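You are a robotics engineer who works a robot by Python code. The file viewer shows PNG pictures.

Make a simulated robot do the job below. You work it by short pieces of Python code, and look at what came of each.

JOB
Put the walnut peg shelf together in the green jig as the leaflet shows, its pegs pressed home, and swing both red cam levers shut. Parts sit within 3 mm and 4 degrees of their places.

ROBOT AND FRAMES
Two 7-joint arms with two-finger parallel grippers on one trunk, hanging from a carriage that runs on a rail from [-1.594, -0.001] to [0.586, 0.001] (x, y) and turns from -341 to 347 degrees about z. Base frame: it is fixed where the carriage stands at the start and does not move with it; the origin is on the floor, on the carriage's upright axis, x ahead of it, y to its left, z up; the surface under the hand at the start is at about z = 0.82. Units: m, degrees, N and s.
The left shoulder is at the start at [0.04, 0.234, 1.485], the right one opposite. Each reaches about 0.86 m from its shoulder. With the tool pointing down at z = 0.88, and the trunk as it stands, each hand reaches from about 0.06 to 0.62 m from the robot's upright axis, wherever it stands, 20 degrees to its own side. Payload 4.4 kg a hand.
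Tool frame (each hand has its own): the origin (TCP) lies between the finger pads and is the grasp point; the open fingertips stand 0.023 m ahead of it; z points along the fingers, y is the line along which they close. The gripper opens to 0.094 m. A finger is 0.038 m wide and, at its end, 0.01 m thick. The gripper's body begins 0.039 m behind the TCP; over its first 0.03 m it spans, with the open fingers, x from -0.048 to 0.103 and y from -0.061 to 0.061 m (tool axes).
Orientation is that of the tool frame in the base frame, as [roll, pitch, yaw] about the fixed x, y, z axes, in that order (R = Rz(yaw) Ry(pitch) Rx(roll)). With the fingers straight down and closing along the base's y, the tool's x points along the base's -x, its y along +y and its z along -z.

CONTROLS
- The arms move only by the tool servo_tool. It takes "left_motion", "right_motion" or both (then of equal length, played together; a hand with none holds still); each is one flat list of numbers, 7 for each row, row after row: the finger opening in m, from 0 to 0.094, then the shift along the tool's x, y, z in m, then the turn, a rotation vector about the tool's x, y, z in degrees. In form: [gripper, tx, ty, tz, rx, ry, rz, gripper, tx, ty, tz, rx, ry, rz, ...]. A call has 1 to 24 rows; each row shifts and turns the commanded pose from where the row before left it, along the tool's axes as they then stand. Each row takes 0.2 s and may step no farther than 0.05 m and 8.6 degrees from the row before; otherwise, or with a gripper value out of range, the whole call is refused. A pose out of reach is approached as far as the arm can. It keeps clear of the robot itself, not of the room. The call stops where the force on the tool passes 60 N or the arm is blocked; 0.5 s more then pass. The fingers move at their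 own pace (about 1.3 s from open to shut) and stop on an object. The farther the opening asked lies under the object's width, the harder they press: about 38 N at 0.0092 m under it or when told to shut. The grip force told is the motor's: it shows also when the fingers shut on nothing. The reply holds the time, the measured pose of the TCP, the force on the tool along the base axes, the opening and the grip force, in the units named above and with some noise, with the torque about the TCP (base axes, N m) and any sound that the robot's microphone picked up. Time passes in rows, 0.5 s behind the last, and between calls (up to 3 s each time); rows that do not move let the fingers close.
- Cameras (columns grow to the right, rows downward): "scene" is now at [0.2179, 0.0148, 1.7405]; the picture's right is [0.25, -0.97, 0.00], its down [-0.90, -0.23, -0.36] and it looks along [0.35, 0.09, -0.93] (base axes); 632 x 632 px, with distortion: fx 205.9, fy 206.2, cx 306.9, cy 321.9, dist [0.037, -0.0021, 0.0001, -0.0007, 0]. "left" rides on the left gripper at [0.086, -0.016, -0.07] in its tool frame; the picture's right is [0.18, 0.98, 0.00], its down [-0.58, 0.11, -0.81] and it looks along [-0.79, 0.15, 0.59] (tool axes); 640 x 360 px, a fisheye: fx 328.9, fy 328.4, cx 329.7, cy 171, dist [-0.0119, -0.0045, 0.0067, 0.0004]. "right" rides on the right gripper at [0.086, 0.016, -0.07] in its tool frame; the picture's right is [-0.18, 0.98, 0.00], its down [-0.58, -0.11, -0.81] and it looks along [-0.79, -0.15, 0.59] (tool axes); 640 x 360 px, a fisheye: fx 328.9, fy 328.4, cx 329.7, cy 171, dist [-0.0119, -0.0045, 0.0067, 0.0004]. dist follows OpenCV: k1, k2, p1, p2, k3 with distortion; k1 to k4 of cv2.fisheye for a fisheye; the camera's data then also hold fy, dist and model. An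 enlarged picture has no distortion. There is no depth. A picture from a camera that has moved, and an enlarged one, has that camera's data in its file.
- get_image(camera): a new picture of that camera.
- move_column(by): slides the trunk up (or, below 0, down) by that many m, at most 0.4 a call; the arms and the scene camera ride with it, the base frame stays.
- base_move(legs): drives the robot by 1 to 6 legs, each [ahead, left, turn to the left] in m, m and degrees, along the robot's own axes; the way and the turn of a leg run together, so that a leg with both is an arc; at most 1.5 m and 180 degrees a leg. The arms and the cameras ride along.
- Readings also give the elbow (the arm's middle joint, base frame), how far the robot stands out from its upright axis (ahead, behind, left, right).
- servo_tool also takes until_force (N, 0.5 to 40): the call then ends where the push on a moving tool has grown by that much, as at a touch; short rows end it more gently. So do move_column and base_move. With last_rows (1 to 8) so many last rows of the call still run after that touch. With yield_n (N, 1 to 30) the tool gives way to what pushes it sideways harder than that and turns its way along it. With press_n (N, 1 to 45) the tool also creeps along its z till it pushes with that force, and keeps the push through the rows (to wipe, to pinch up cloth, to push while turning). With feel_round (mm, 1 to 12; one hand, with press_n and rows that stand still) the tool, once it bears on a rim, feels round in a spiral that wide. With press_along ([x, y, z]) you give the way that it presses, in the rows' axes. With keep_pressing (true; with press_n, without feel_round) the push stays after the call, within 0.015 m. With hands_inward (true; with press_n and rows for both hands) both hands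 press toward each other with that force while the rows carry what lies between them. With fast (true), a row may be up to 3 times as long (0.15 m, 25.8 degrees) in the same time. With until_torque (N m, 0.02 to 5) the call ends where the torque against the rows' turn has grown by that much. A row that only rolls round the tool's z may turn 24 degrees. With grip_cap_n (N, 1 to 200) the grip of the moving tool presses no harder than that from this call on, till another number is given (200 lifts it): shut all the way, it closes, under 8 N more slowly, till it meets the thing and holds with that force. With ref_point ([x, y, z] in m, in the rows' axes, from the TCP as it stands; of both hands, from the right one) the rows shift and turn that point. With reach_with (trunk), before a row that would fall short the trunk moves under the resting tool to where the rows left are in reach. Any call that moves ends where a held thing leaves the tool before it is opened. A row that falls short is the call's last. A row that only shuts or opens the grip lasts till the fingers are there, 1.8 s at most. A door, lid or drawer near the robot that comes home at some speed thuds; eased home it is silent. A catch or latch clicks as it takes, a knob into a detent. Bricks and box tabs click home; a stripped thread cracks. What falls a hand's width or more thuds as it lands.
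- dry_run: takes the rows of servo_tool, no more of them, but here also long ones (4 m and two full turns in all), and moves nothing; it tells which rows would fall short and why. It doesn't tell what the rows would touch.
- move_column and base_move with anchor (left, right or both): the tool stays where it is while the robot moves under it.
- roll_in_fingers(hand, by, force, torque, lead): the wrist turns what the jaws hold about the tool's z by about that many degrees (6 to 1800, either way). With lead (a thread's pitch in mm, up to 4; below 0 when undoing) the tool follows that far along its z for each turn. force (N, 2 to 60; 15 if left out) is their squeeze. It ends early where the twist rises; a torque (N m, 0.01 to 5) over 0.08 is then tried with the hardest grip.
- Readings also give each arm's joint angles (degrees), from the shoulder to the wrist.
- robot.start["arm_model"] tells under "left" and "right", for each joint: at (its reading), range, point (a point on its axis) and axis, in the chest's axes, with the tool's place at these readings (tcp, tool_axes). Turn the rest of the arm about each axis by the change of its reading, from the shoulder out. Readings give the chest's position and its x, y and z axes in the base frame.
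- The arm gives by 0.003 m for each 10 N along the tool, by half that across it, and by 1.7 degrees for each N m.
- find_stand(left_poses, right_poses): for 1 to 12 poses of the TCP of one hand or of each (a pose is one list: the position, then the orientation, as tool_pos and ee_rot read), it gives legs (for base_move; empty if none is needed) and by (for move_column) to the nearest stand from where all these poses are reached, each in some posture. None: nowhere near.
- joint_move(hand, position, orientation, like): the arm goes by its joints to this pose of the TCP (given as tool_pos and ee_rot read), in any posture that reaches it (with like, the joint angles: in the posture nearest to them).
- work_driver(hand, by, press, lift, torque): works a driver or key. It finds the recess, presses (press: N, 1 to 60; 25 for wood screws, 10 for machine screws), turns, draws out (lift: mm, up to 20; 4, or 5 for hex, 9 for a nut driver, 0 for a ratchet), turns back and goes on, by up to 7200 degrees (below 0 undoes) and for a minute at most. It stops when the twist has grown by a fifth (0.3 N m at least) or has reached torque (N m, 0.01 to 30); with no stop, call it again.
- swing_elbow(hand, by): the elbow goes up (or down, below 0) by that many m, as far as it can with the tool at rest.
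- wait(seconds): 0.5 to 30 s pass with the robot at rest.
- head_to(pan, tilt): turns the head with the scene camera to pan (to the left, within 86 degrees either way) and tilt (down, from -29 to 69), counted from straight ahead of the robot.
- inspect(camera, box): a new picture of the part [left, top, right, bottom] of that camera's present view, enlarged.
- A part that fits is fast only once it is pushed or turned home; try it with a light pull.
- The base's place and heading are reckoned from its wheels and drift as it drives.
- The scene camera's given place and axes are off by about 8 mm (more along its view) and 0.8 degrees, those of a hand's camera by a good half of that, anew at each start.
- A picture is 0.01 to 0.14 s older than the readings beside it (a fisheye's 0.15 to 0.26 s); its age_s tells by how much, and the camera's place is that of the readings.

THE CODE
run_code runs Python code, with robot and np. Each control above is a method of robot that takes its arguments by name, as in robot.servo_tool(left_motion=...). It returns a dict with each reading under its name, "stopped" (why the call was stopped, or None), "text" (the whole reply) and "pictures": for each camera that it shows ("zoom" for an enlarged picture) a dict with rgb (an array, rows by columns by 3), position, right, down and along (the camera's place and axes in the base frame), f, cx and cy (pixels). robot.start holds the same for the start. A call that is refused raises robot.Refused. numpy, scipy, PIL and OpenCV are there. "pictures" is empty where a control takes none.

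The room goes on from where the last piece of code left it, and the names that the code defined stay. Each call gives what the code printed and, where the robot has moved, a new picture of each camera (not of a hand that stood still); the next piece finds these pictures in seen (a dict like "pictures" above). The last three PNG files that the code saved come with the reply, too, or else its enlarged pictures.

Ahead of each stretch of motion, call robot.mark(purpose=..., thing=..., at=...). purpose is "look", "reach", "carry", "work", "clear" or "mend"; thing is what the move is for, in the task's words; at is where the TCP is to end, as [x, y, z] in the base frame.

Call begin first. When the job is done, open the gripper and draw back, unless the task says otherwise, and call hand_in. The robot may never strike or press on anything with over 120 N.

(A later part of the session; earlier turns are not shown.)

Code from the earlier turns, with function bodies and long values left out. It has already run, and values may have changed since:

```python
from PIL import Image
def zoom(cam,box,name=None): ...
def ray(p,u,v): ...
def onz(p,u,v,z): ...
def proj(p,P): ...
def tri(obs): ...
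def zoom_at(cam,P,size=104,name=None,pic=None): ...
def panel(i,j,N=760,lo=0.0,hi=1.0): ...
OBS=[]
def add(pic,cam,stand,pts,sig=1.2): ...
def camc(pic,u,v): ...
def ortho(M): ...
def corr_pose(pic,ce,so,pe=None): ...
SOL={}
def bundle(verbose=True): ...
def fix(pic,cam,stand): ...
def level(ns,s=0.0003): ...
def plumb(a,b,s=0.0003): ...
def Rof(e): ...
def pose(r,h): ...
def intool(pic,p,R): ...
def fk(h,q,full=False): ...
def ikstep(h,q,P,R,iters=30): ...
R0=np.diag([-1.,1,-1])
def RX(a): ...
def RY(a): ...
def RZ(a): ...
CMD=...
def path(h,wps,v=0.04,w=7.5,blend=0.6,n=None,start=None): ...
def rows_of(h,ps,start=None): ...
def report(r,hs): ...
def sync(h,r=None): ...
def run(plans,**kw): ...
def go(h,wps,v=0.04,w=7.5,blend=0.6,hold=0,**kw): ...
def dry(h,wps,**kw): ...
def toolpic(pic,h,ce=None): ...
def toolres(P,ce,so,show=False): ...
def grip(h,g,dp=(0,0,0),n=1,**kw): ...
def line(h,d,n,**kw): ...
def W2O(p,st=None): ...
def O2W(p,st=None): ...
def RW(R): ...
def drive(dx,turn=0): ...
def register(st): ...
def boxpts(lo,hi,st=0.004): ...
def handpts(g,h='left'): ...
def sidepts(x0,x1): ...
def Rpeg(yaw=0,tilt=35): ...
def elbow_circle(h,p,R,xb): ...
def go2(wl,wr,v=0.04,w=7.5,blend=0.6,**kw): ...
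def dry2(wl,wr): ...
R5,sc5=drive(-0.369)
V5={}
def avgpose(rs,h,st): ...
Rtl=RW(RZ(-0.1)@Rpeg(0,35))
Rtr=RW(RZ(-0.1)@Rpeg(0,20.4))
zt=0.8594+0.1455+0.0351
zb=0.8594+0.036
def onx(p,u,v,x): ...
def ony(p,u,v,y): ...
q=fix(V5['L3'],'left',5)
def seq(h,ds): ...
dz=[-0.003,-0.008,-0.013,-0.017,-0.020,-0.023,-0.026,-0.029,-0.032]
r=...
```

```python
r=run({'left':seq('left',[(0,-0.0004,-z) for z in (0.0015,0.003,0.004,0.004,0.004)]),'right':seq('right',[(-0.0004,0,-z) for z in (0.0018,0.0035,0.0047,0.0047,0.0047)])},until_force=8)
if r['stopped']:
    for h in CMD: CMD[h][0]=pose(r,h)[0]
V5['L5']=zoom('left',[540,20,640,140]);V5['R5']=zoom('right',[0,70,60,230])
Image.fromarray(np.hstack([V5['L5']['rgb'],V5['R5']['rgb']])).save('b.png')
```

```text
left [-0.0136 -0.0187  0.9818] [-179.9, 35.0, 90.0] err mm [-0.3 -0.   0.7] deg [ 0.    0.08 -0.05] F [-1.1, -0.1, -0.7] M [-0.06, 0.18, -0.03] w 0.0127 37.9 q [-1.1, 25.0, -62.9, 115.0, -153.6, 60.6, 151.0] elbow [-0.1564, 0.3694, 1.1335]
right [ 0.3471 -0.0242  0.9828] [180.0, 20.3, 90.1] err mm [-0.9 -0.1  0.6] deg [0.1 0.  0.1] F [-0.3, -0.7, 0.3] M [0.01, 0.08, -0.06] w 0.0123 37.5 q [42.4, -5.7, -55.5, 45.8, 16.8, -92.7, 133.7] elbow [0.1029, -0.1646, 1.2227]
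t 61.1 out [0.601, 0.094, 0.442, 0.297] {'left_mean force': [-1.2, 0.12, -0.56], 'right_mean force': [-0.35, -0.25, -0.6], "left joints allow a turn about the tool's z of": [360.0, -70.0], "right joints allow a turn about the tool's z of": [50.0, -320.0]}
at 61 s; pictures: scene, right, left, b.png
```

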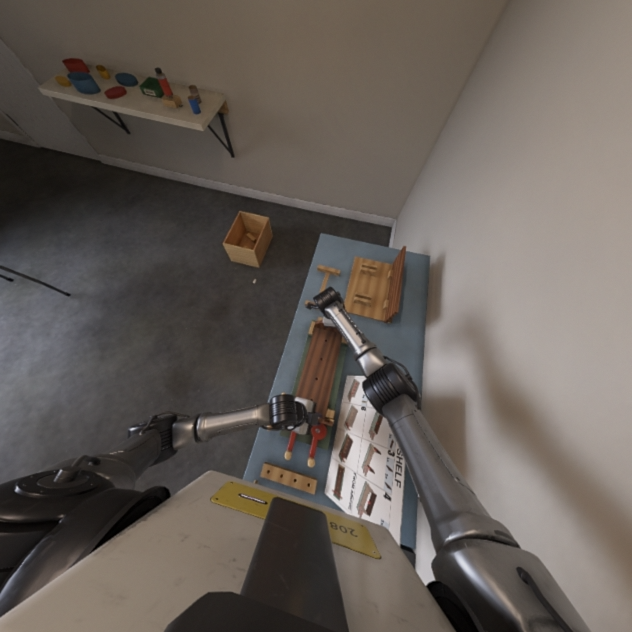

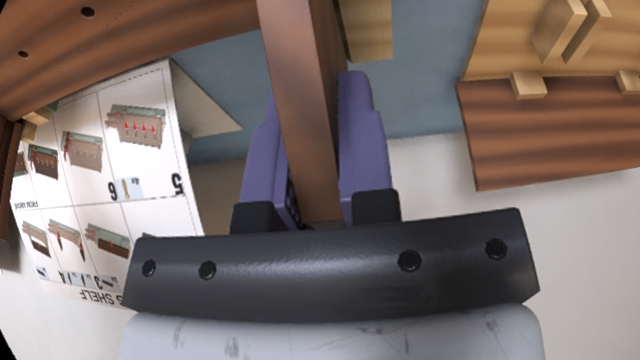

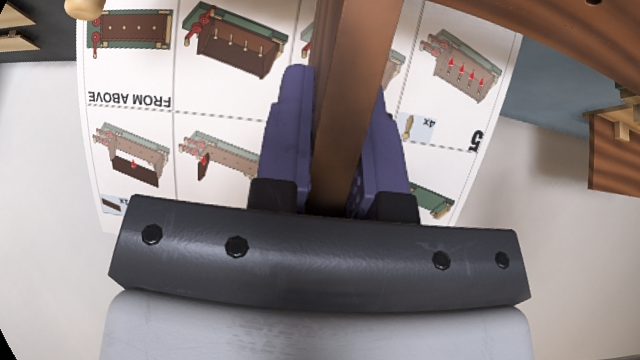

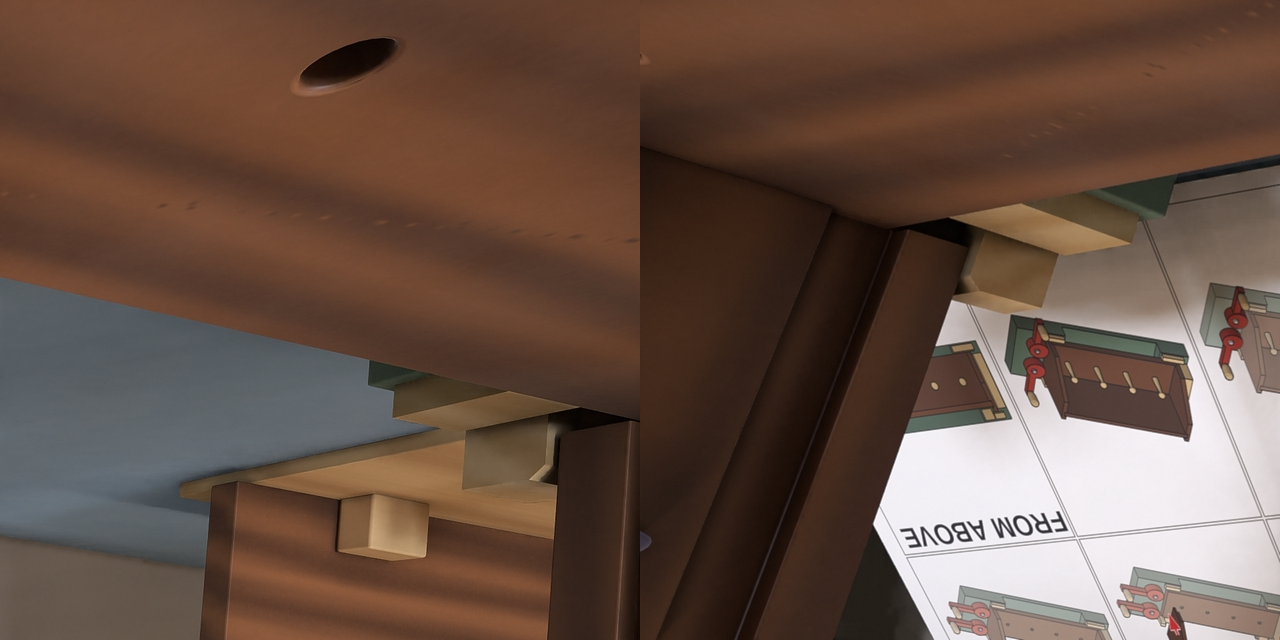

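```python
pl_,pr_=CMD['left'][0]+[-0.0006,0,0],CMD['right'][0].copy()
wl=[(pl_-Rtl[:,2]*0.065,Rtl,0.04,0.022),(np.array([0.05,0.23,1.03]),Rpeg(),0.04)]
wr=[(pr_+[0,0.005,0.066],Rtr,0.04,0.022),(np.array([0.385,-0.13,1.07]),R0,0.04)]
dry2(wl,wr)
robot.mark(purpose="clear",thing="two walnut side pieces",at=[0.385,-0.13,1.07])
r=run({'left':[(pl_,CMD['left'][1],0.04)]*3,'right':[(pr_,CMD['right'][1],0.04)]*3})
if min(r['left_width'],r['right_width'])>0.03:
    r=go2(wl,wr)
V5['far3']=zoom_at('scene',(0.345,-0.01,0.93),66,'a.png',sc5)
V5['near3']=zoom_at('scene',(-0.015,-0.01,0.92),70,'b.png',sc5)
```

```text
every row is in reach
left [-0.0134 -0.0187  0.9818] [-179.9, 35.0, 90.0] err mm [ 0.5 -0.   0.7] deg [ 0.    0.08 -0.05] F [-0.8, -0.2, -0.3] M [-0.01, -0.03, -0.01] w 0.0393 0.0 q [-1.1, 25.0, -62.9, 115.0, -153.6, 60.6, 151.0] elbow [-0.1564, 0.3694, 1.1335]
right [ 0.3475 -0.022   0.9819] [180.0, 20.3, 90.1] err mm [-0.5  2.1 -0.3] deg [0.1 0.  0.1] F [1.0, -0.3, -0.4] M [-0.02, 0.01, -0.05] w 0.0398 0.1 q [42.5, -5.9, -55.5, 45.5, 16.8, -92.6, 133.6] elbow [0.1046, -0.1682, 1.224]
t 62.4 out [0.602, 0.094, 0.442, 0.297] {'left_mean force': [-0.64, -0.39, 0.17], 'right_mean force': [0.27, -0.2, 0.22], "left joints allow a turn about the tool's z of": [360.0, -70.0], "right joints allow a turn about the tool's z of": [50.0, -320.0]}
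left [0.0498 0.2293 1.0294] [-179.9, 35.0, 90.0] err mm [-0.2 -0.7 -0.6] deg [ 0.    0.08 -0.06] F [0.6, -0.3, 0.4] M [0.02, -0.02, -0.01] w 0.0393 0.1 q [2.5, 62.7, -52.2, 121.9, -114.0, 44.6, 129.2] elbow [-0.1351, 0.555, 1.2916]
right [ 0.3847 -0.1301  1.0705] [-179.9, -0.2, 179.9] err mm [-0.3 -0.1  0.5] deg [-0.1  0.2 -0.1] F [0.0, -0.5, 0.3] M [-0.02, 0.02, 0.0] w 0.0398 0.1 q [49.6, 19.6, -60.9, 70.7, 50.5, -88.4, 42.5] elbow [0.1265, -0.3302, 1.2614]
t 66.9 out [0.638, 0.094, 0.636, 0.418] {"left joints allow a turn about the tool's z of": [360.0, -90.0], "right joints allow a turn about the tool's z of": [170.0, -220.0]}
at 67 s; pictures: scene, right, left, a.png, b.png
```

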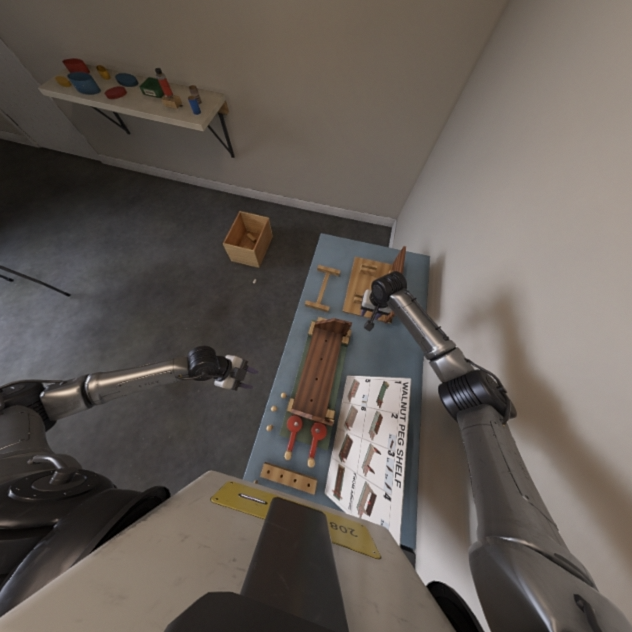

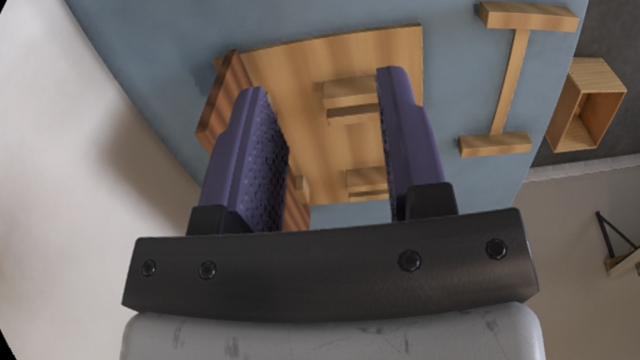

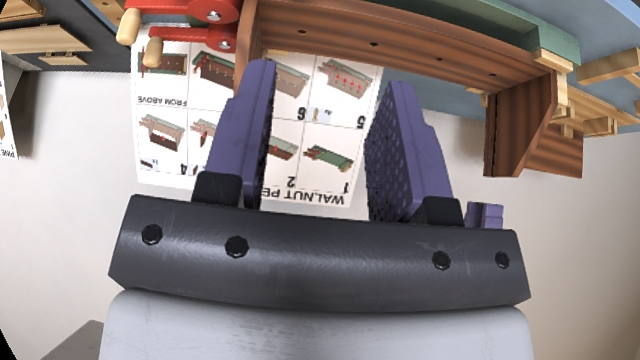

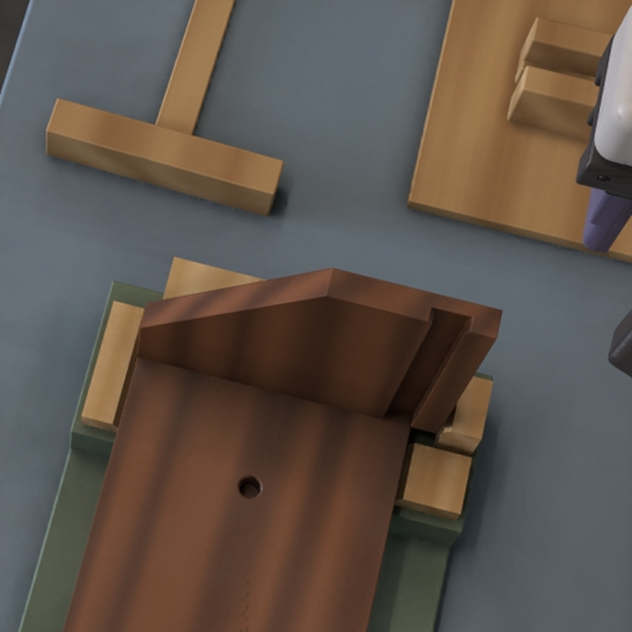

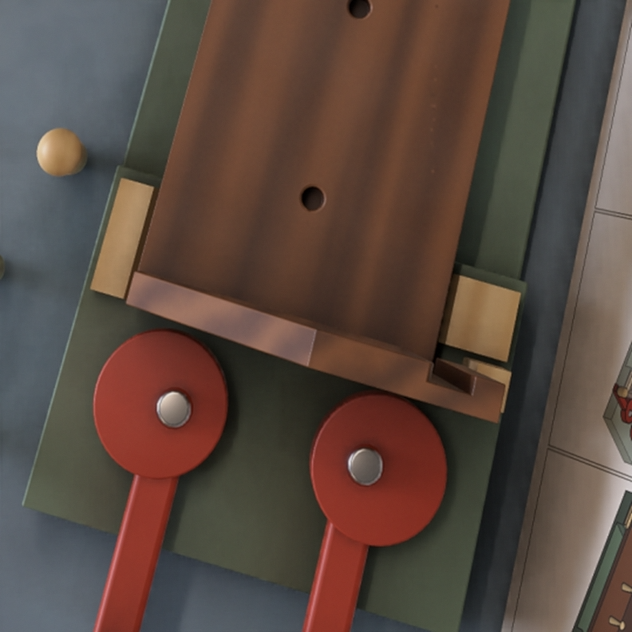

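```python
add(V5['far3'],'scene',5,dict(f1=(334,267),f2=(328,292),f3=(502,312),f4=(499,338),fg1=(431,321),fg2=(470,332),fg3=(433,308),fg4=(472,318),j4=(250,487),F1=(175,257),G1=(114,281),T1=(408,202)))
add(V5['near3'],'scene',5,dict(n1=(316,329),n2=(310,365),n3=(503,385),n4=(499,424),ng1=(431,363),ng2=(476,377),ng3=(428,381),ng4=(472,395),j1=(313.5,198.5)))
register(5)
zt=0.8594+0.1455
qf,qn=fix(V5['far3'],'scene',5),fix(V5['near3'],'scene',5)
for o in OBS[-21:]:
    if o[4][0] in 'fn': print(o[4],onz(fix(o[0],'scene',5),o[5],o[6],zt))
print(onz(qn,136,271,0.9155),onz(qn,126,304,0.9155),onz(qf,139,356,0.8755),onz(qf,385,416,0.8755))
robot.mark(purpose="reach",thing="walnut shelf board",at=[0.643,-0.258,0.94])
R6,sc6=drive(0.255)
V6={}
V6['far']=zoom_at('scene',(0.33,-0.01,0.92),90,'a.png',sc6)
V6['sh']=zoom_at('scene',(0.6,-0.2,0.92),110,'b.png',sc6)
```

```text
stand 5 [-0.51  0.04 -0.01] rms 0.79 {'Q1': [2.1, -0.6], 'B1': [2.6, 0.1]}
f1 [ 0.3493 -0.0114  1.0049]
f2 [ 0.338  -0.0113  1.0049]
f3 [ 0.3479 -0.0809  1.0049]
f4 [ 0.3365 -0.0818  1.0049]
fg1 [ 0.3365 -0.054   1.0049]
fg2 [ 0.336  -0.0701  1.0049]
fg3 [ 0.3423 -0.0537  1.0049]
fg4 [ 0.3421 -0.0697  1.0049]
n1 [-0.006  -0.0109  1.0049]
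n2 [-0.018  -0.0118  1.0049]
n3 [-0.0065 -0.0803  1.0049]
n4 [-0.0191 -0.0816  1.0049]
ng1 [-0.0062 -0.0537  1.0049]
ng2 [-0.0064 -0.0703  1.0049]
ng3 [-0.0121 -0.054   1.0049]
ng4 [-0.0125 -0.0702  1.0049]
[-0.007   0.0617  0.9155] [-0.02    0.0622  0.9155] [0.3389 0.0616 0.8755] [ 0.3401 -0.0558  0.8755]
left [0.3039 0.2306 1.0292] [-179.9, 35.0, 89.9] err mm [-0.9  0.3 -0.8] deg [ 0.    0.08 -0.06] F [-0.1, 0.8, 0.0] M [-0.04, 0.03, -0.01] w 0.0393 0.0 q [2.4, 62.7, -52.2, 121.9, -114.0, 44.6, 129.2] elbow [0.1164, 0.5552, 1.2925]
right [ 0.6394 -0.1297  1.0693] [-179.9, -0.1, 179.8] err mm [ 0.3  0.5 -0.7] deg [-0.1  0.1 -0.1] F [0.0, -0.2, 0.0] M [0.0, 0.01, 0.01] w 0.0398 0.1 q [49.6, 19.5, -60.9, 70.6, 50.5, -88.3, 42.4] elbow [0.379, -0.3274, 1.2621]
t 69.0 out [0.639, 0.094, 0.636, 0.418] {}
[0.0557, 0.0023, 0.5] stand 6 turned -0.1014957436219686
at 69 s; pictures: scene, right, left, a.png, b.png
```

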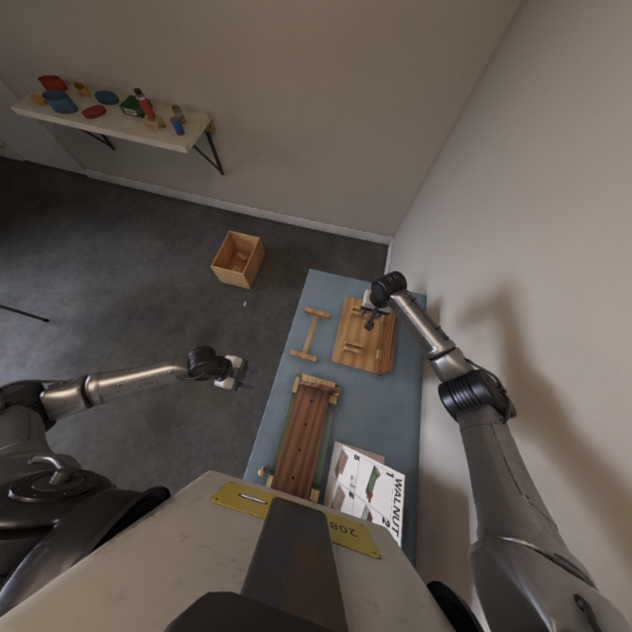

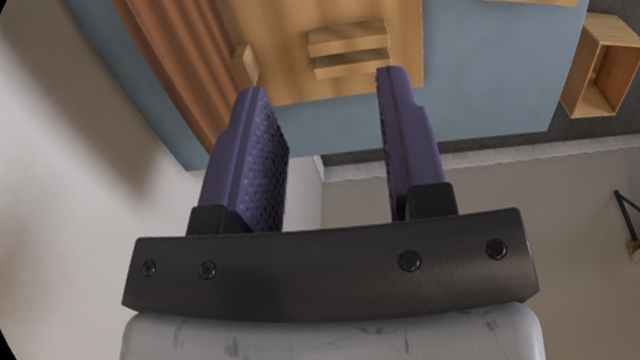

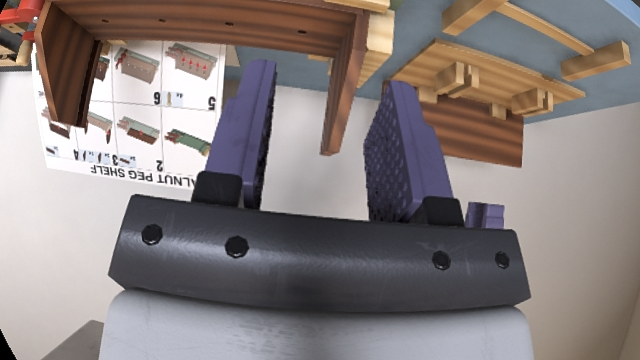

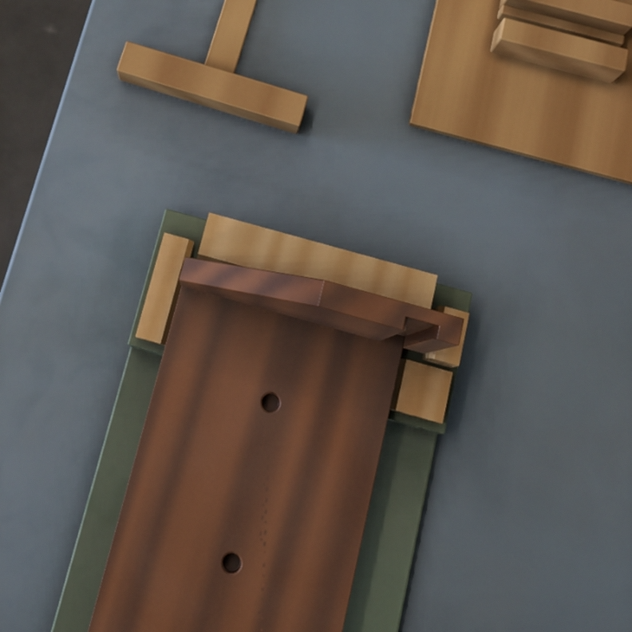

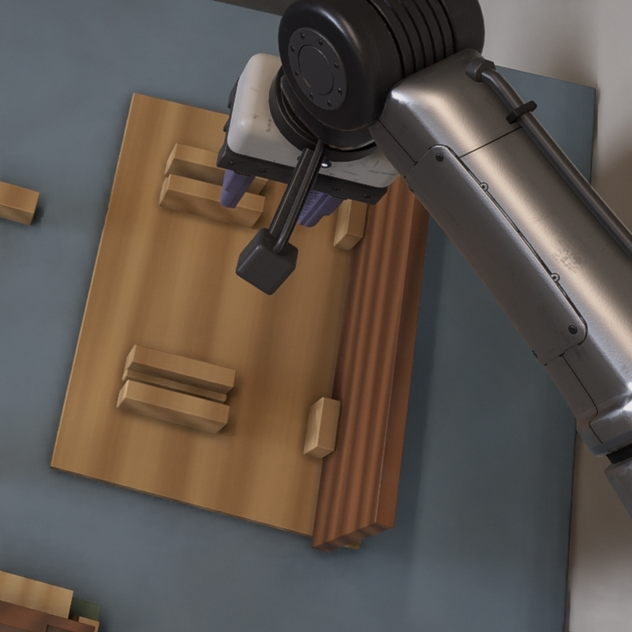

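```python
add(V6['far'],'scene',6,dict(f1=(324,281),f2=(319,305),f3=(464,319),f4=(460,344),fg1=(404,329),fg2=(437,337),fg3=(406,317),fg4=(439,325),j4=(271,402.5),j3=(232,563),F1=(209,212),F2=(438,276),G1=(165,209),G2=(471,294),T1=(410,122),A1=(165,232),A2=(135,337)))
add(V6['sh'],'scene',6,dict(T1=(51,464),T2=(134,93),SHn=(376,524),SHn2=(393,528),SHnb=(311,546)))
register(6)
V6['L1']=zoom('left',[270,0,450,170],'a.png');V6['L2']=zoom('left',[20,0,140,135],'b.png');V6['L3']=zoom('left',[410,40,600,180],'c.png')
```

```text
stand 6 [-1.66 -1.31  0.03] rms 0.74 {}
at 69 s; pictures: a.png, b.png, c.png
```

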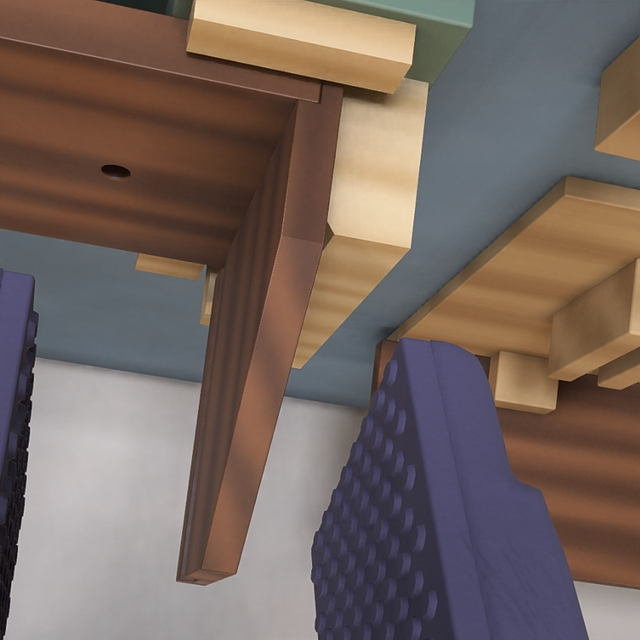

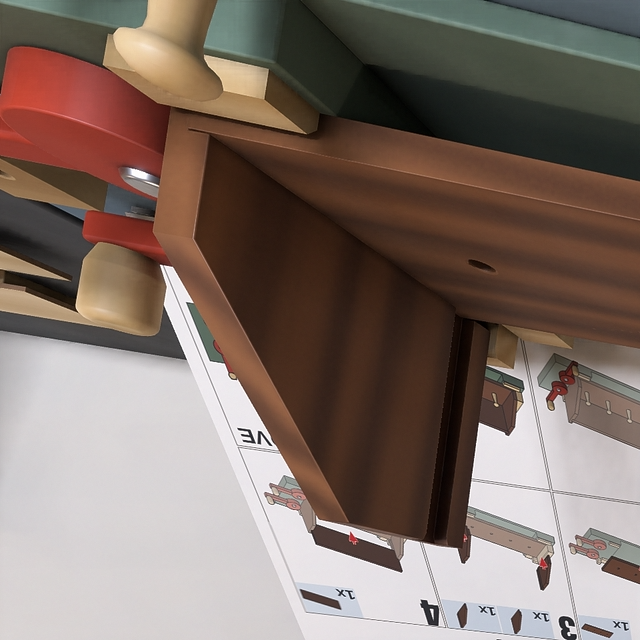

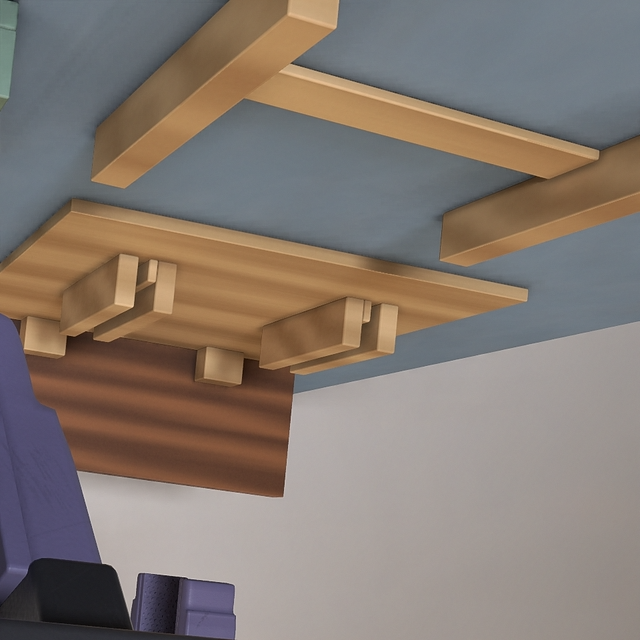

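```python
add(V6['L1'],'left',6,dict(j4=(116,171),f2=(202,570),f1=(237,573),f4=(177,581),F1=(411,248),G1=(473,28),T1=(564,194)))
add(V6['L2'],'left',6,dict(j1=(482,265.5),n1=(348,524),n2=(318,519),n3=(463,548)),1.5)
add(V6['L3'],'left',6,dict(T1=(71,210),T2=(528,301),SHf=(284,496)))
bundle(['f1','f2','f3','f4','fg1','fg2','fg3','fg4','n1','n2','n3','j1','j4','F5','SHn','SHn2','SHf','SHf2','SHnb'])
P=SOL['P'];shc=(P['SHn']+P['SHf'])/2+[0,-0.006,0];print(shc,P['SHf']-P['SHn'])
Rsh=RW(RZ(0.14)@R0)
gs=W2O([shc[0],shc[1],0.938])+[0.002,0,0]
wr=[(gs+[0,-0.003,0.062],Rsh,0.04,0.03),(gs,Rsh,0.04,0.018)]
ps=path('right',wr,blend=0.4);print(np.array([p for p,_,_ in ps]))
dry('right',wr)
```

```text
rms 0.9455997114061401 [('right', 1, 'C2', np.float64(4.5)), ('left', 1, 'SHn', np.float64(3.6)), ('scene', 0, 'bn2', np.float64(2.8)), ('scene', 1, 'D2', np.float64(3.2)), ('left', 1, 'D2', np.float64(2.7)), ('scene', 2, 'N8', np.float64(3.1)), ('scene', 1, 'N8', np.float64(2.6))]
scene [-4.0453 -3.9746 -2.0929] [ 0.4133  0.5845 -0.3046] sd [1.6 0.9 1.3]
left [ 1.0687  2.5768 -0.2588] [ 0.1939  0.3234 -0.2742] sd [0.2 0.6 0.6]
right [ 1.178  -0.1513 -0.0405] [ 0.0181 -0.1725 -0.0768] sd [0.3 0.6 0.6]
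{0: array([-1.52, -0.36, -0.04]), 2: array([-3.65, -1.34,  0.01]), 3: array([-1.49, -0.09, -0.03]), 4: array([-2.28, -0.57, -0.03]), 5: array([-0.84,  0.24, -0.05]), 6: array([-1.97, -0.54, -0.03]), 1: array([0., 0., 0.])}
f1 [ 0.3493 -0.0112  1.0052] [0.8 0.7 0.7]
f2 [ 0.3372 -0.0114  1.0058] [0.8 0.6 0.7]
f3 [ 0.3492 -0.0814  1.0028] [1.1 0.7 2.5]
f4 [ 0.337  -0.0818  1.0049] [0.8 0.7 0.8]
fg1 [ 0.337  -0.054   1.0048] [1.1 0.7 2.5]
fg2 [ 0.3378 -0.0705  1.0017] [1.1 0.7 2.5]
fg3 [ 0.3426 -0.0537  1.005 ] [1.1 0.7 2.5]
fg4 [ 0.3433 -0.0701  1.0031] [1.1 0.7 2.5]
n1 [-0.0058 -0.0109  1.0058] [0.7 0.7 0.9]
n2 [-0.018  -0.0116  1.0052] [0.8 0.7 0.9]
n3 [-0.0061 -0.0805  1.0046] [0.8 0.7 1. ]
j1 [ 0.0398 -0.0027  0.8754] [0.6 0.5 0.6]
j4 [ 0.2909 -0.0031  0.8754] [0.7 0.5 0.6]
F5 [0.3522 0.0559 0.8596] [0.8 0.6 0.6]
SHn [ 0.4647 -0.2525  0.9584] [1.1 0.8 1. ]
SHn2 [ 0.4651 -0.2641  0.9576] [1.1 0.9 1.3]
SHf [ 0.8218 -0.2517  0.9583] [1.5 1.1 1. ]
SHf2 [ 0.8218 -0.2638  0.9584] [1.8 1.3 2. ]
SHnb [ 0.4657 -0.2522  0.8288] [1.1 0.9 0.7]
[ 0.6432 -0.2581  0.9583] [ 0.3571  0.0008 -0.0001]
[[ 0.6397 -0.1387  1.0654]
 [ 0.6413 -0.1642  1.0517]
 [ 0.6429 -0.1897  1.038 ]
 [ 0.6445 -0.2152  1.0242]
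 [ 0.6461 -0.2407  1.0105]
 [ 0.6473 -0.2593  0.9958]
 [ 0.6473 -0.2592  0.9785]
 [ 0.6473 -0.2583  0.9612]
 [ 0.6473 -0.2575  0.9438]
 [ 0.6473 -0.2572  0.938 ]]
10 every row is in reach
at 69 s; pictures: scene
```

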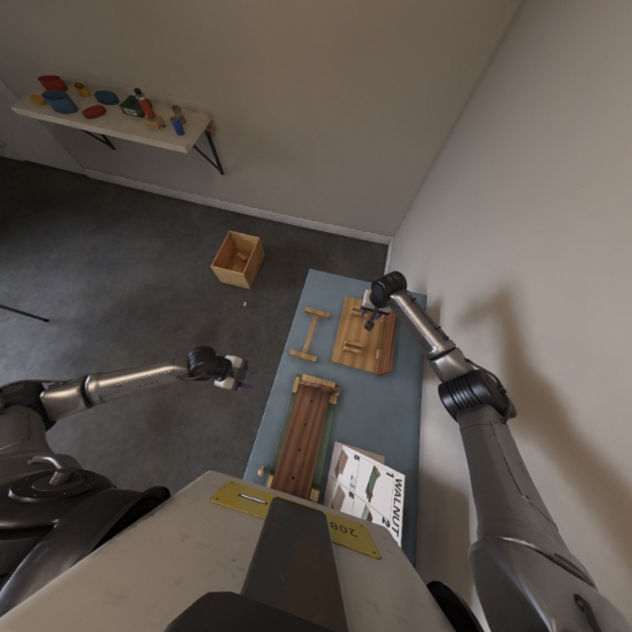

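```python
r=go('right',wr,blend=0.4)
V6['R']=zoom('right',[200,20,450,240],'a.png')
V6['L4']=zoom('left',[410,60,580,200],'b.png')
```

```text
right [ 0.6462 -0.2567  0.9387] [-179.9, -0.2, 179.8] err mm [-1.1  0.5  0.7] deg [-0.1   0.2  -0.37] F [-0.6, 0.0, -0.5] M [0.02, -0.04, 0.0] w 0.0398 0.0 q [44.2, 20.4, -58.3, 44.9, 51.1, -68.6, 20.5] elbow [0.3585, -0.3387, 1.2382]
t 72.2 out [0.639, 0.094, 0.636, 0.42] {"right joints allow a turn about the tool's z of": [160.0, -190.0]}
at 72 s; pictures: scene, right, a.png, b.png
```

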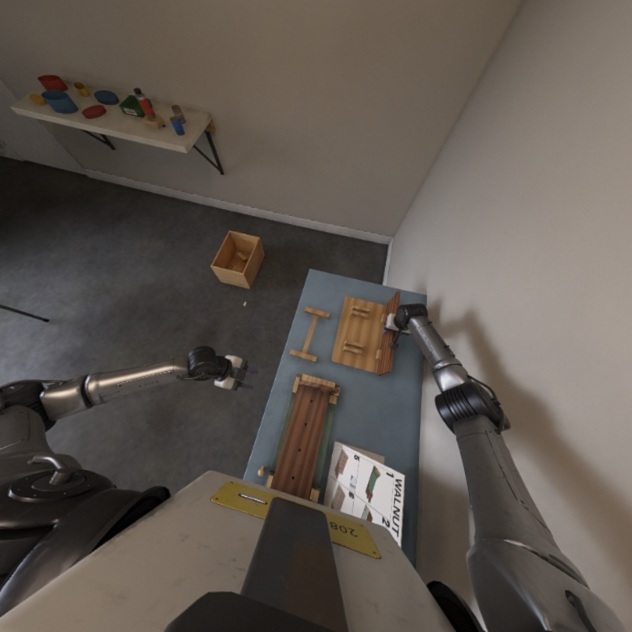

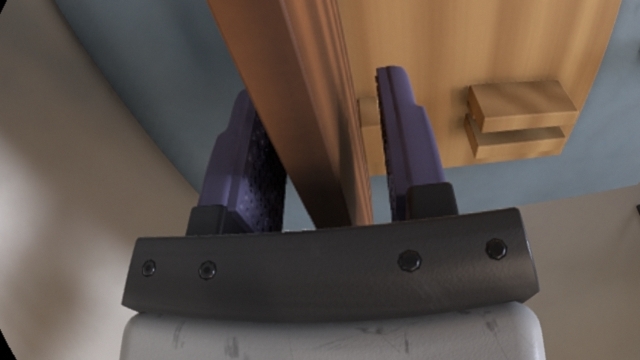

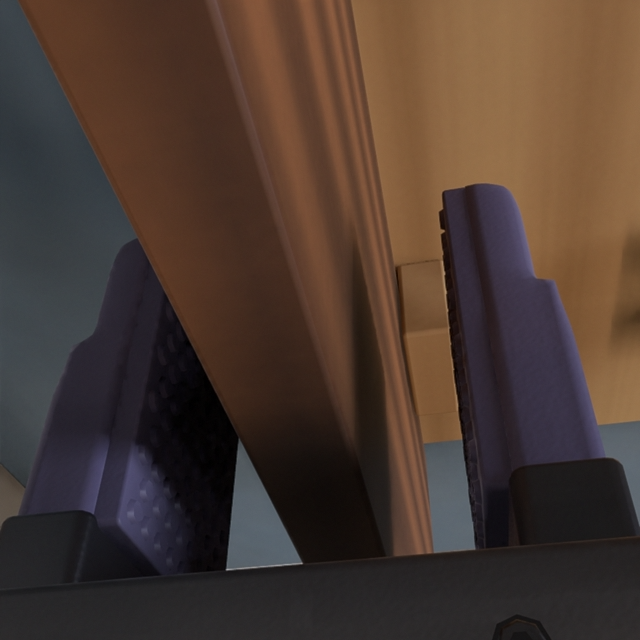

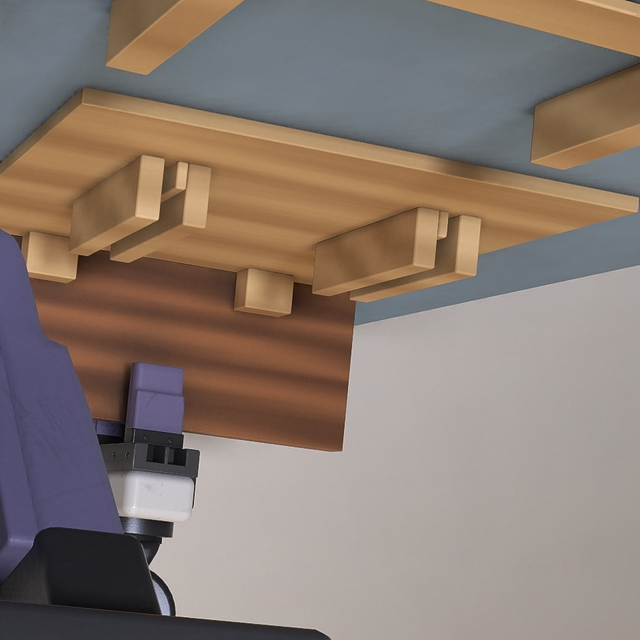

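```python
q=toolpic(V6['R'],'right')
X=np.array([onz(q,*uv,-0.0198) for uv in [(19,0),(211,0),(302,562),(387,555)]]);print(X)
dy=float(X[:,1].mean());print(dy,np.degrees(((X[0]+X[1])-(X[2]+X[3]))[1]/((X[0]+X[1])-(X[2]+X[3]))[0]))
assert abs(dy)<0.004
r=run({'right':[(CMD['right'][0]+[0,dy,0],RZ(0.3)@CMD['right'][1],0.0)]*5},grip_cap_n=200);rSh=r
V6['R2']=zoom('right',[200,20,450,240])
if 0.009<r['right_width']<0.015 and r['right_finger_force']>25:
    robot.mark(purpose="carry",thing="walnut shelf board",at=[0.166,-0.062,0.985])
    p,R,_=CMD['right'];p=p.copy()
    wr=[(p+[0,0,0.048],R,0,0.015),(p+[0,0.10,0.10],R,0,0.03),(p+[-0.025,0.195,0.205],R,0,0.03)]
    dry('right',wr)
    r=go('right',wr,blend=0.5)
    V6['R3']=zoom('right',[200,20,450,240])
    Image.fromarray(np.hstack([V6['R2']['rgb'],V6['R3']['rgb']])).save('a.png')
```

```text
[[ 0.0687 -0.0063 -0.0198]
 [ 0.0664  0.0057 -0.0198]
 [-0.0124 -0.0063 -0.0198]
 [-0.0124  0.0066 -0.0198]]
-7.727983906641442e-05 -0.37524603188015226
right [ 0.6462 -0.2567  0.9387] [-179.9, -0.2, -179.7] err mm [-1.1  0.6  0.7] deg [-0.1   0.2  -0.17] F [-0.2, 0.5, 0.5] M [0.03, 0.0, -0.02] w 0.0128 37.7 q [44.2, 20.5, -58.3, 44.9, 51.2, -68.6, 20.1] elbow [0.3585, -0.3387, 1.2382]
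t 73.2 out [0.639, 0.094, 0.636, 0.42] {'left_mean force': [0.05, -0.01, -0.28], 'right_mean force': [-0.05, 0.09, -0.04], "right joints allow a turn about the tool's z of": [160.0, -190.0]}
14 every row is in reach
right [ 0.6214 -0.0622  1.1431] [-179.9, -0.2, -179.7] err mm [-0.9  0.1  0.1] deg [-0.1   0.2  -0.17] F [0.2, 0.0, -4.1] M [-0.03, 0.02, -0.03] w 0.0128 37.7 q [53.2, 15.1, -60.1, 78.9, 51.4, -98.7, 51.4] elbow [0.4003, -0.3028, 1.276]
t 76.5 out [0.621, 0.094, 0.636, 0.387] {"right joints allow a turn about the tool's z of": [160.0, -230.0]}
at 76 s; pictures: scene, right, a.png
```

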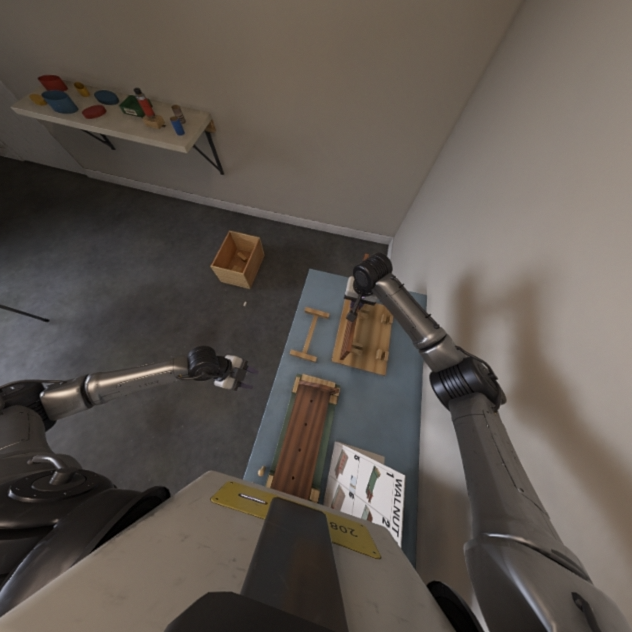

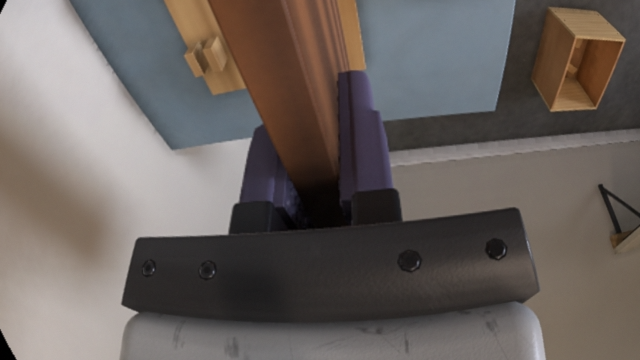

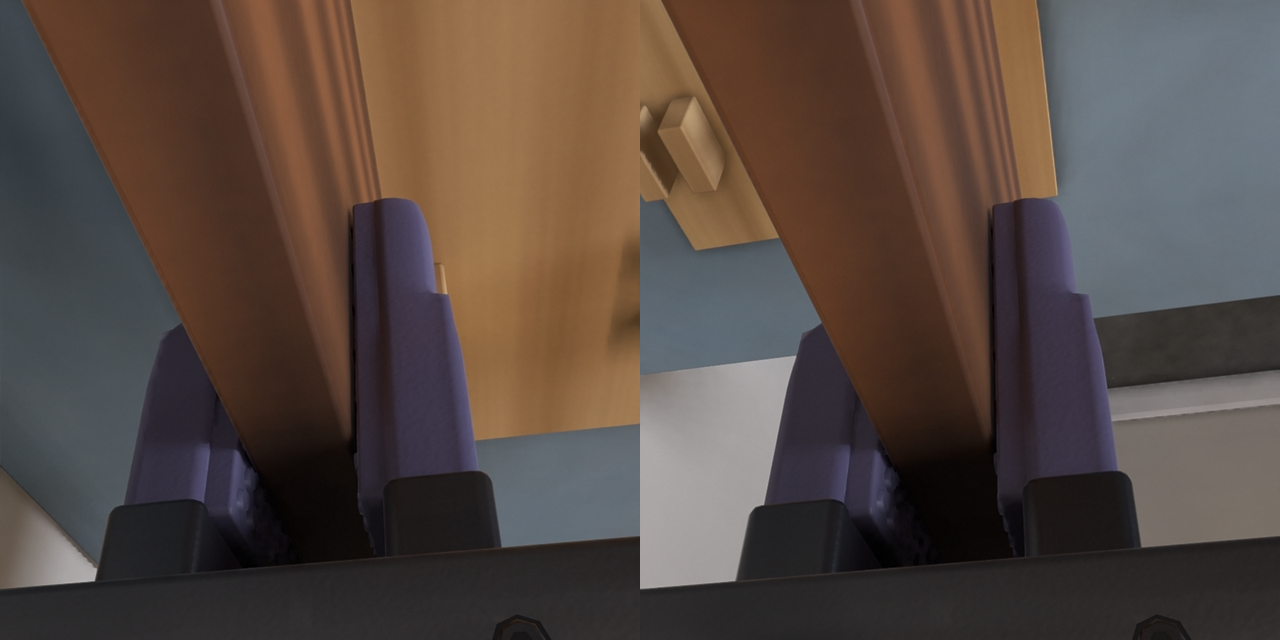

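```python
R7,sc7=drive(-0.45)
V7={}
V7['near']=zoom_at('scene',(-0.02,-0.01,0.93),84,'a.png',sc7)
V7['far']=zoom_at('scene',(0.3,-0.03,0.97),64,'b.png',sc7)
```

```text
left [-0.1437  0.2295  1.0284] [-179.9, 35.0, 89.9] err mm [ 0.9 -0.3 -1.6] deg [ 0.    0.08 -0.06] F [0.5, -0.7, 0.5] M [-0.01, -0.03, -0.03] w 0.0393 0.0 q [2.5, 62.7, -52.2, 121.9, -114.0, 44.6, 129.2] elbow [-0.332, 0.5576, 1.2918]
right [ 0.1721 -0.0629  1.1421] [-179.9, -0.2, -179.7] err mm [-0.8 -0.2 -0.9] deg [-0.1   0.2  -0.17] F [0.3, 0.1, -4.9] M [-0.01, 0.01, 0.02] w 0.0128 38.3 q [53.1, 15.1, -60.1, 78.9, 51.3, -98.6, 51.5] elbow [-0.0495, -0.3034, 1.2744]
t 79.6 out [0.621, 0.094, 0.636, 0.388] {}
[-0.3932, -0.0006, 0.4] stand 7 turned 0.0055386761472139
at 80 s; pictures: scene, right, left, a.png, b.png
```

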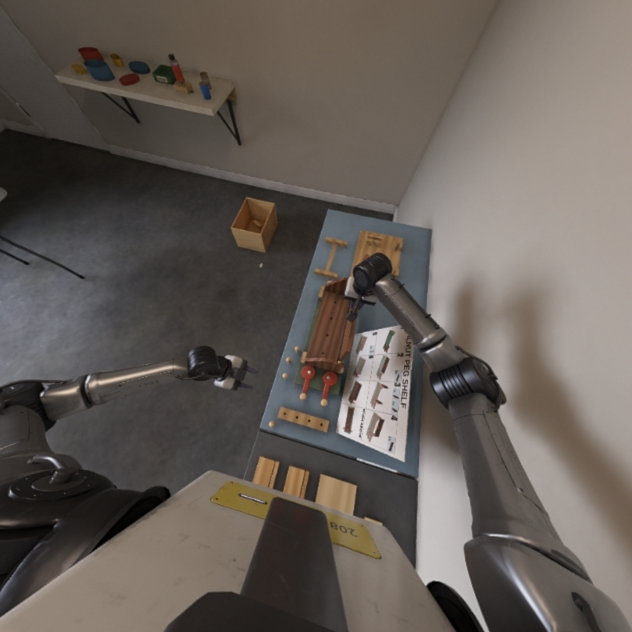

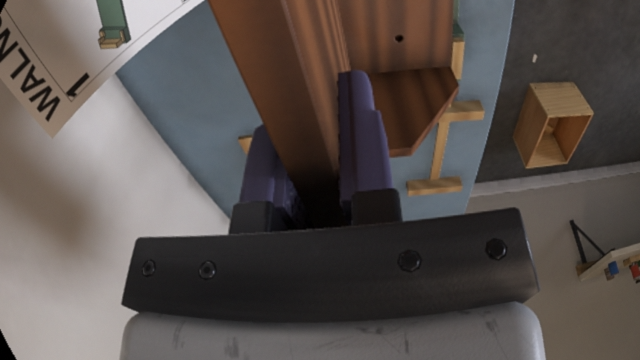

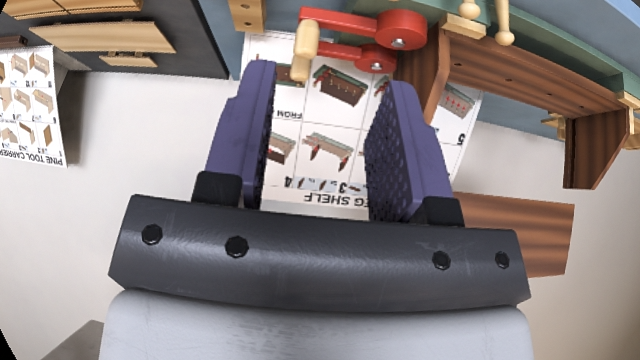

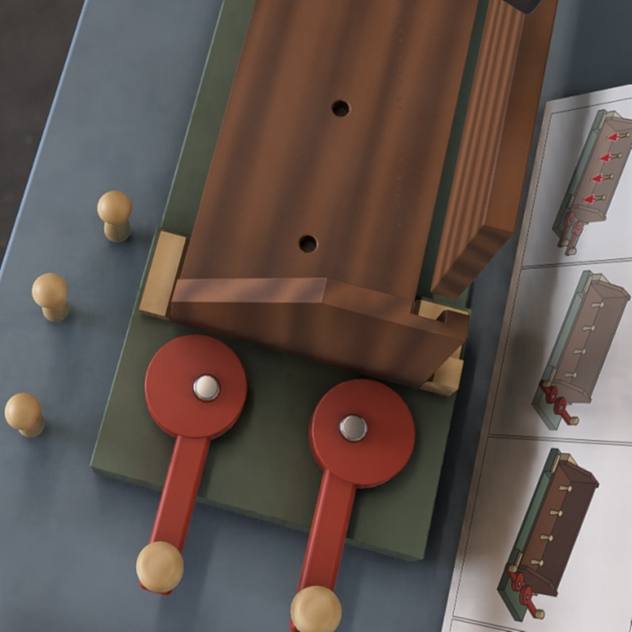

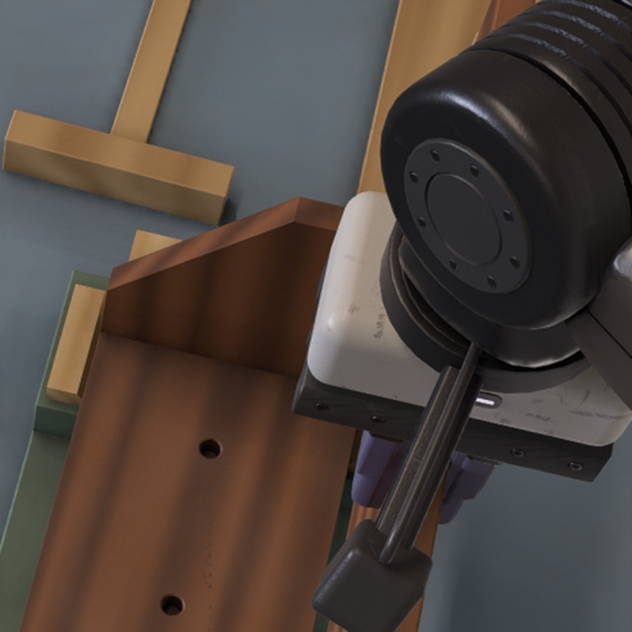

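```python
add(V7['near'],'scene',7,dict(n1=(328,276),n2=(323,303),n3=(469,315),n4=(464,340),j1=(308,243.5),j2=(341,108),K1=(206,387.5),K2=(353,427.5),P1=(114.5,207.5),P2=(49.5,290),P4=(23,411),Q3=(90,465)))
add(V7['far'],'scene',7,dict(f1=(301,197),f2=(296,221),j4=(210.5,448.5),j3=(172.5,605),F1=(137,230),G1=(74,271),A1=(80,284)))
register(7)
V7['n2']=zoom_at('scene',(-0.01,-0.062,1.04),36,'a.png',sc7)
V7['L1']=zoom('left',[535,150,615,290],'b.png')
V7['R1']=zoom('right',[280,0,460,100],'c.png')
```

```text
stand 7 [-0.24  0.27  0.04] rms 0.68 {'A1': [-2.2, 0.3]}
at 80 s; pictures: a.png, b.png, c.png
```

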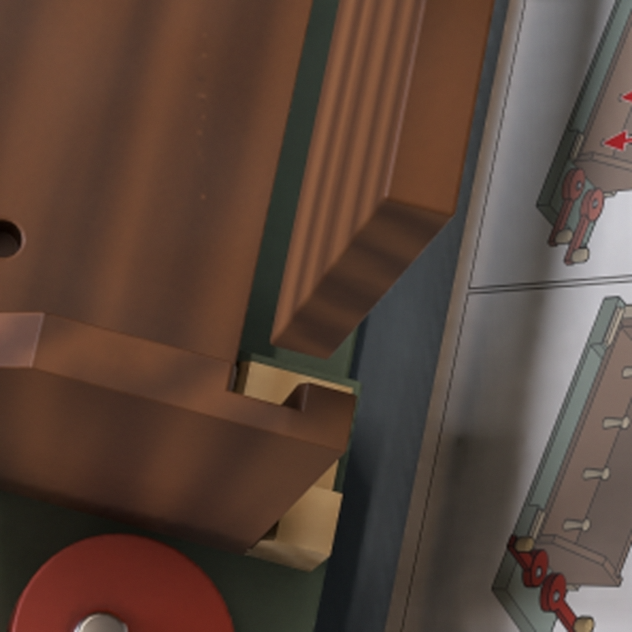

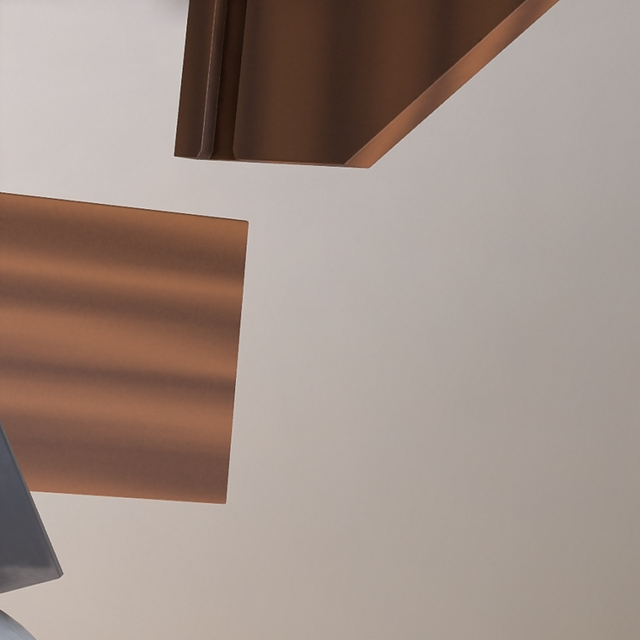

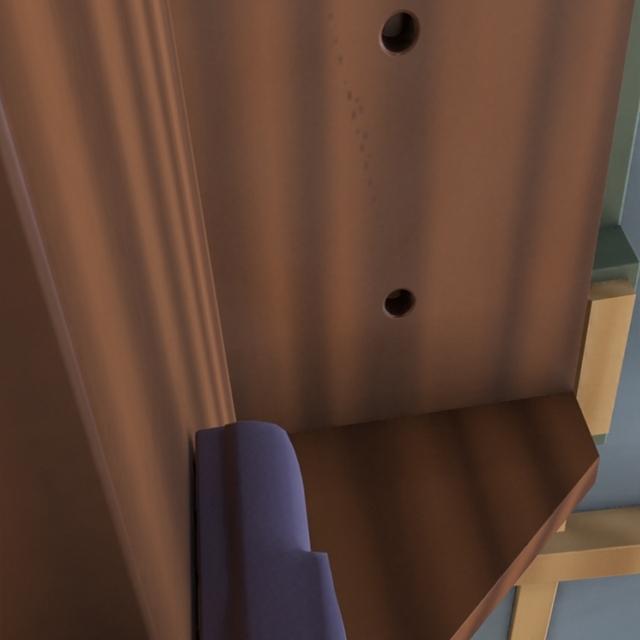

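```python
zb=0.8288+(1.1426-0.9387)
q=fix(V7['n2'],'scene',7)
print('near bottom',onz(q,271,343,zb),onz(q,328,358,zb),'bottom edge',onz(q,339,0,zb),'top',onz(q,388,197,zb+.1295),onz(q,454,215,zb+.1295),onz(q,495,0,zb+.1295))
print('groove',onz(q,227,390,1.005),onz(q,301,410,1.005),onz(q,233,362,1.005),onz(q,305,383,1.005),onz(q,356,396,1.005))
q=fix(V7['R1'],'right',7)
print('right: bottom edge',onz(q,166,0,zb),onz(q,236,420,zb),'holes',onz(q,399.5,32,.8754),onz(q,399.5,302.5,.8754))
q=fix(V7['L1'],'left',7)
print('left: far corners',ony(q,248,221,-0.056),ony(q,226,503,-0.056),'bottom edge',ony(q,0,192,-0.056),'f4',ony(q,174,156,-0.0818),'f2',ony(q,345,165,-0.0114),'fg1',ony(q,235,159,-0.054))
```

```text
near bottom [-0.0062 -0.0579  1.0327] [-0.0062 -0.0702  1.0327] bottom edge [ 0.0717 -0.0571  1.0327] top [-0.0063 -0.0581  1.1622] [-0.0065 -0.0699  1.1622] [ 0.0341 -0.0699  1.1622]
groove [-0.0122 -0.0538  1.005 ] [-0.0123 -0.0703  1.005 ] [-0.0059 -0.0538  1.005 ] [-0.0063 -0.07    1.005 ] [-0.0061 -0.0813  1.005 ]
right: bottom edge [ 0.1413 -0.0558  1.0327] [ 0.2172 -0.0549  1.0327] holes [ 0.2089 -0.001   0.8754] [ 0.293  -0.0009  0.8754]
left: far corners [ 0.3475 -0.056   1.0317] [ 0.3481 -0.056   1.1599] bottom edge [ 0.2178 -0.056   1.0318] f4 [ 0.3355 -0.0818  1.0044] f2 [ 0.3352 -0.0114  1.0048] fg1 [ 0.3352 -0.054   1.0045]
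at 80 s; pictures: none, as the robot has not moved
```

```python
pc,Rc,_=CMD['right'];pc=pc.copy();Rc=Rc.copy()
c_now=np.array([0.1722,-0.0633,1.0324])
off=W2O(c_now)-pc     # shelf bottom centre from the commanded TCP
def shpose(c,pitch,yaw=-0.25):
    D=RZ(yaw)@RY(-pitch)
    return W2O(c)-D@off,D@Rc
print((RY(-2.5)@np.array([-0.1785,0,0])))
a=shpose([0.1697,-0.062,1.017],2.5);b=shpose([0.1697,-0.062,1.0035],2.5);c=shpose([0.1615,-0.062,1.0035],2.5)
ps=path('right',[(*a,0,0.006),(*b,0,0.004),(*c,0,0.003)],blend=0.3)
print(len(ps))
r=run({'right':ps},until_force=3)
if r['stopped']: sync('right')
V7['n3']=zoom_at('scene',(-0.01,-0.062,1.02),36,'a.png',sc7)
V7['L2']=zoom('left',[545,150,615,230],'b.png')
```

```text
[-0.1783  0.     -0.0078]
11
right [ 0.1559 -0.0614  1.114 ] [-180.0, 2.1, -179.8] err mm [-1.5  0.  -0. ] deg [ 0.02  0.4  -0.02] F [0.4, 0.5, -3.9] M [0.03, 0.02, -0.02] w 0.0128 38.2 q [49.7, 16.2, -61.4, 81.6, 47.8, -95.3, 53.0] elbow [-0.0625, -0.309, 1.2612]
t 82.9 out [0.601, 0.094, 0.636, 0.394] {"right joints allow a turn about the tool's z of": [160.0, -240.0]}
at 83 s; pictures: scene, right, a.png, b.png
```

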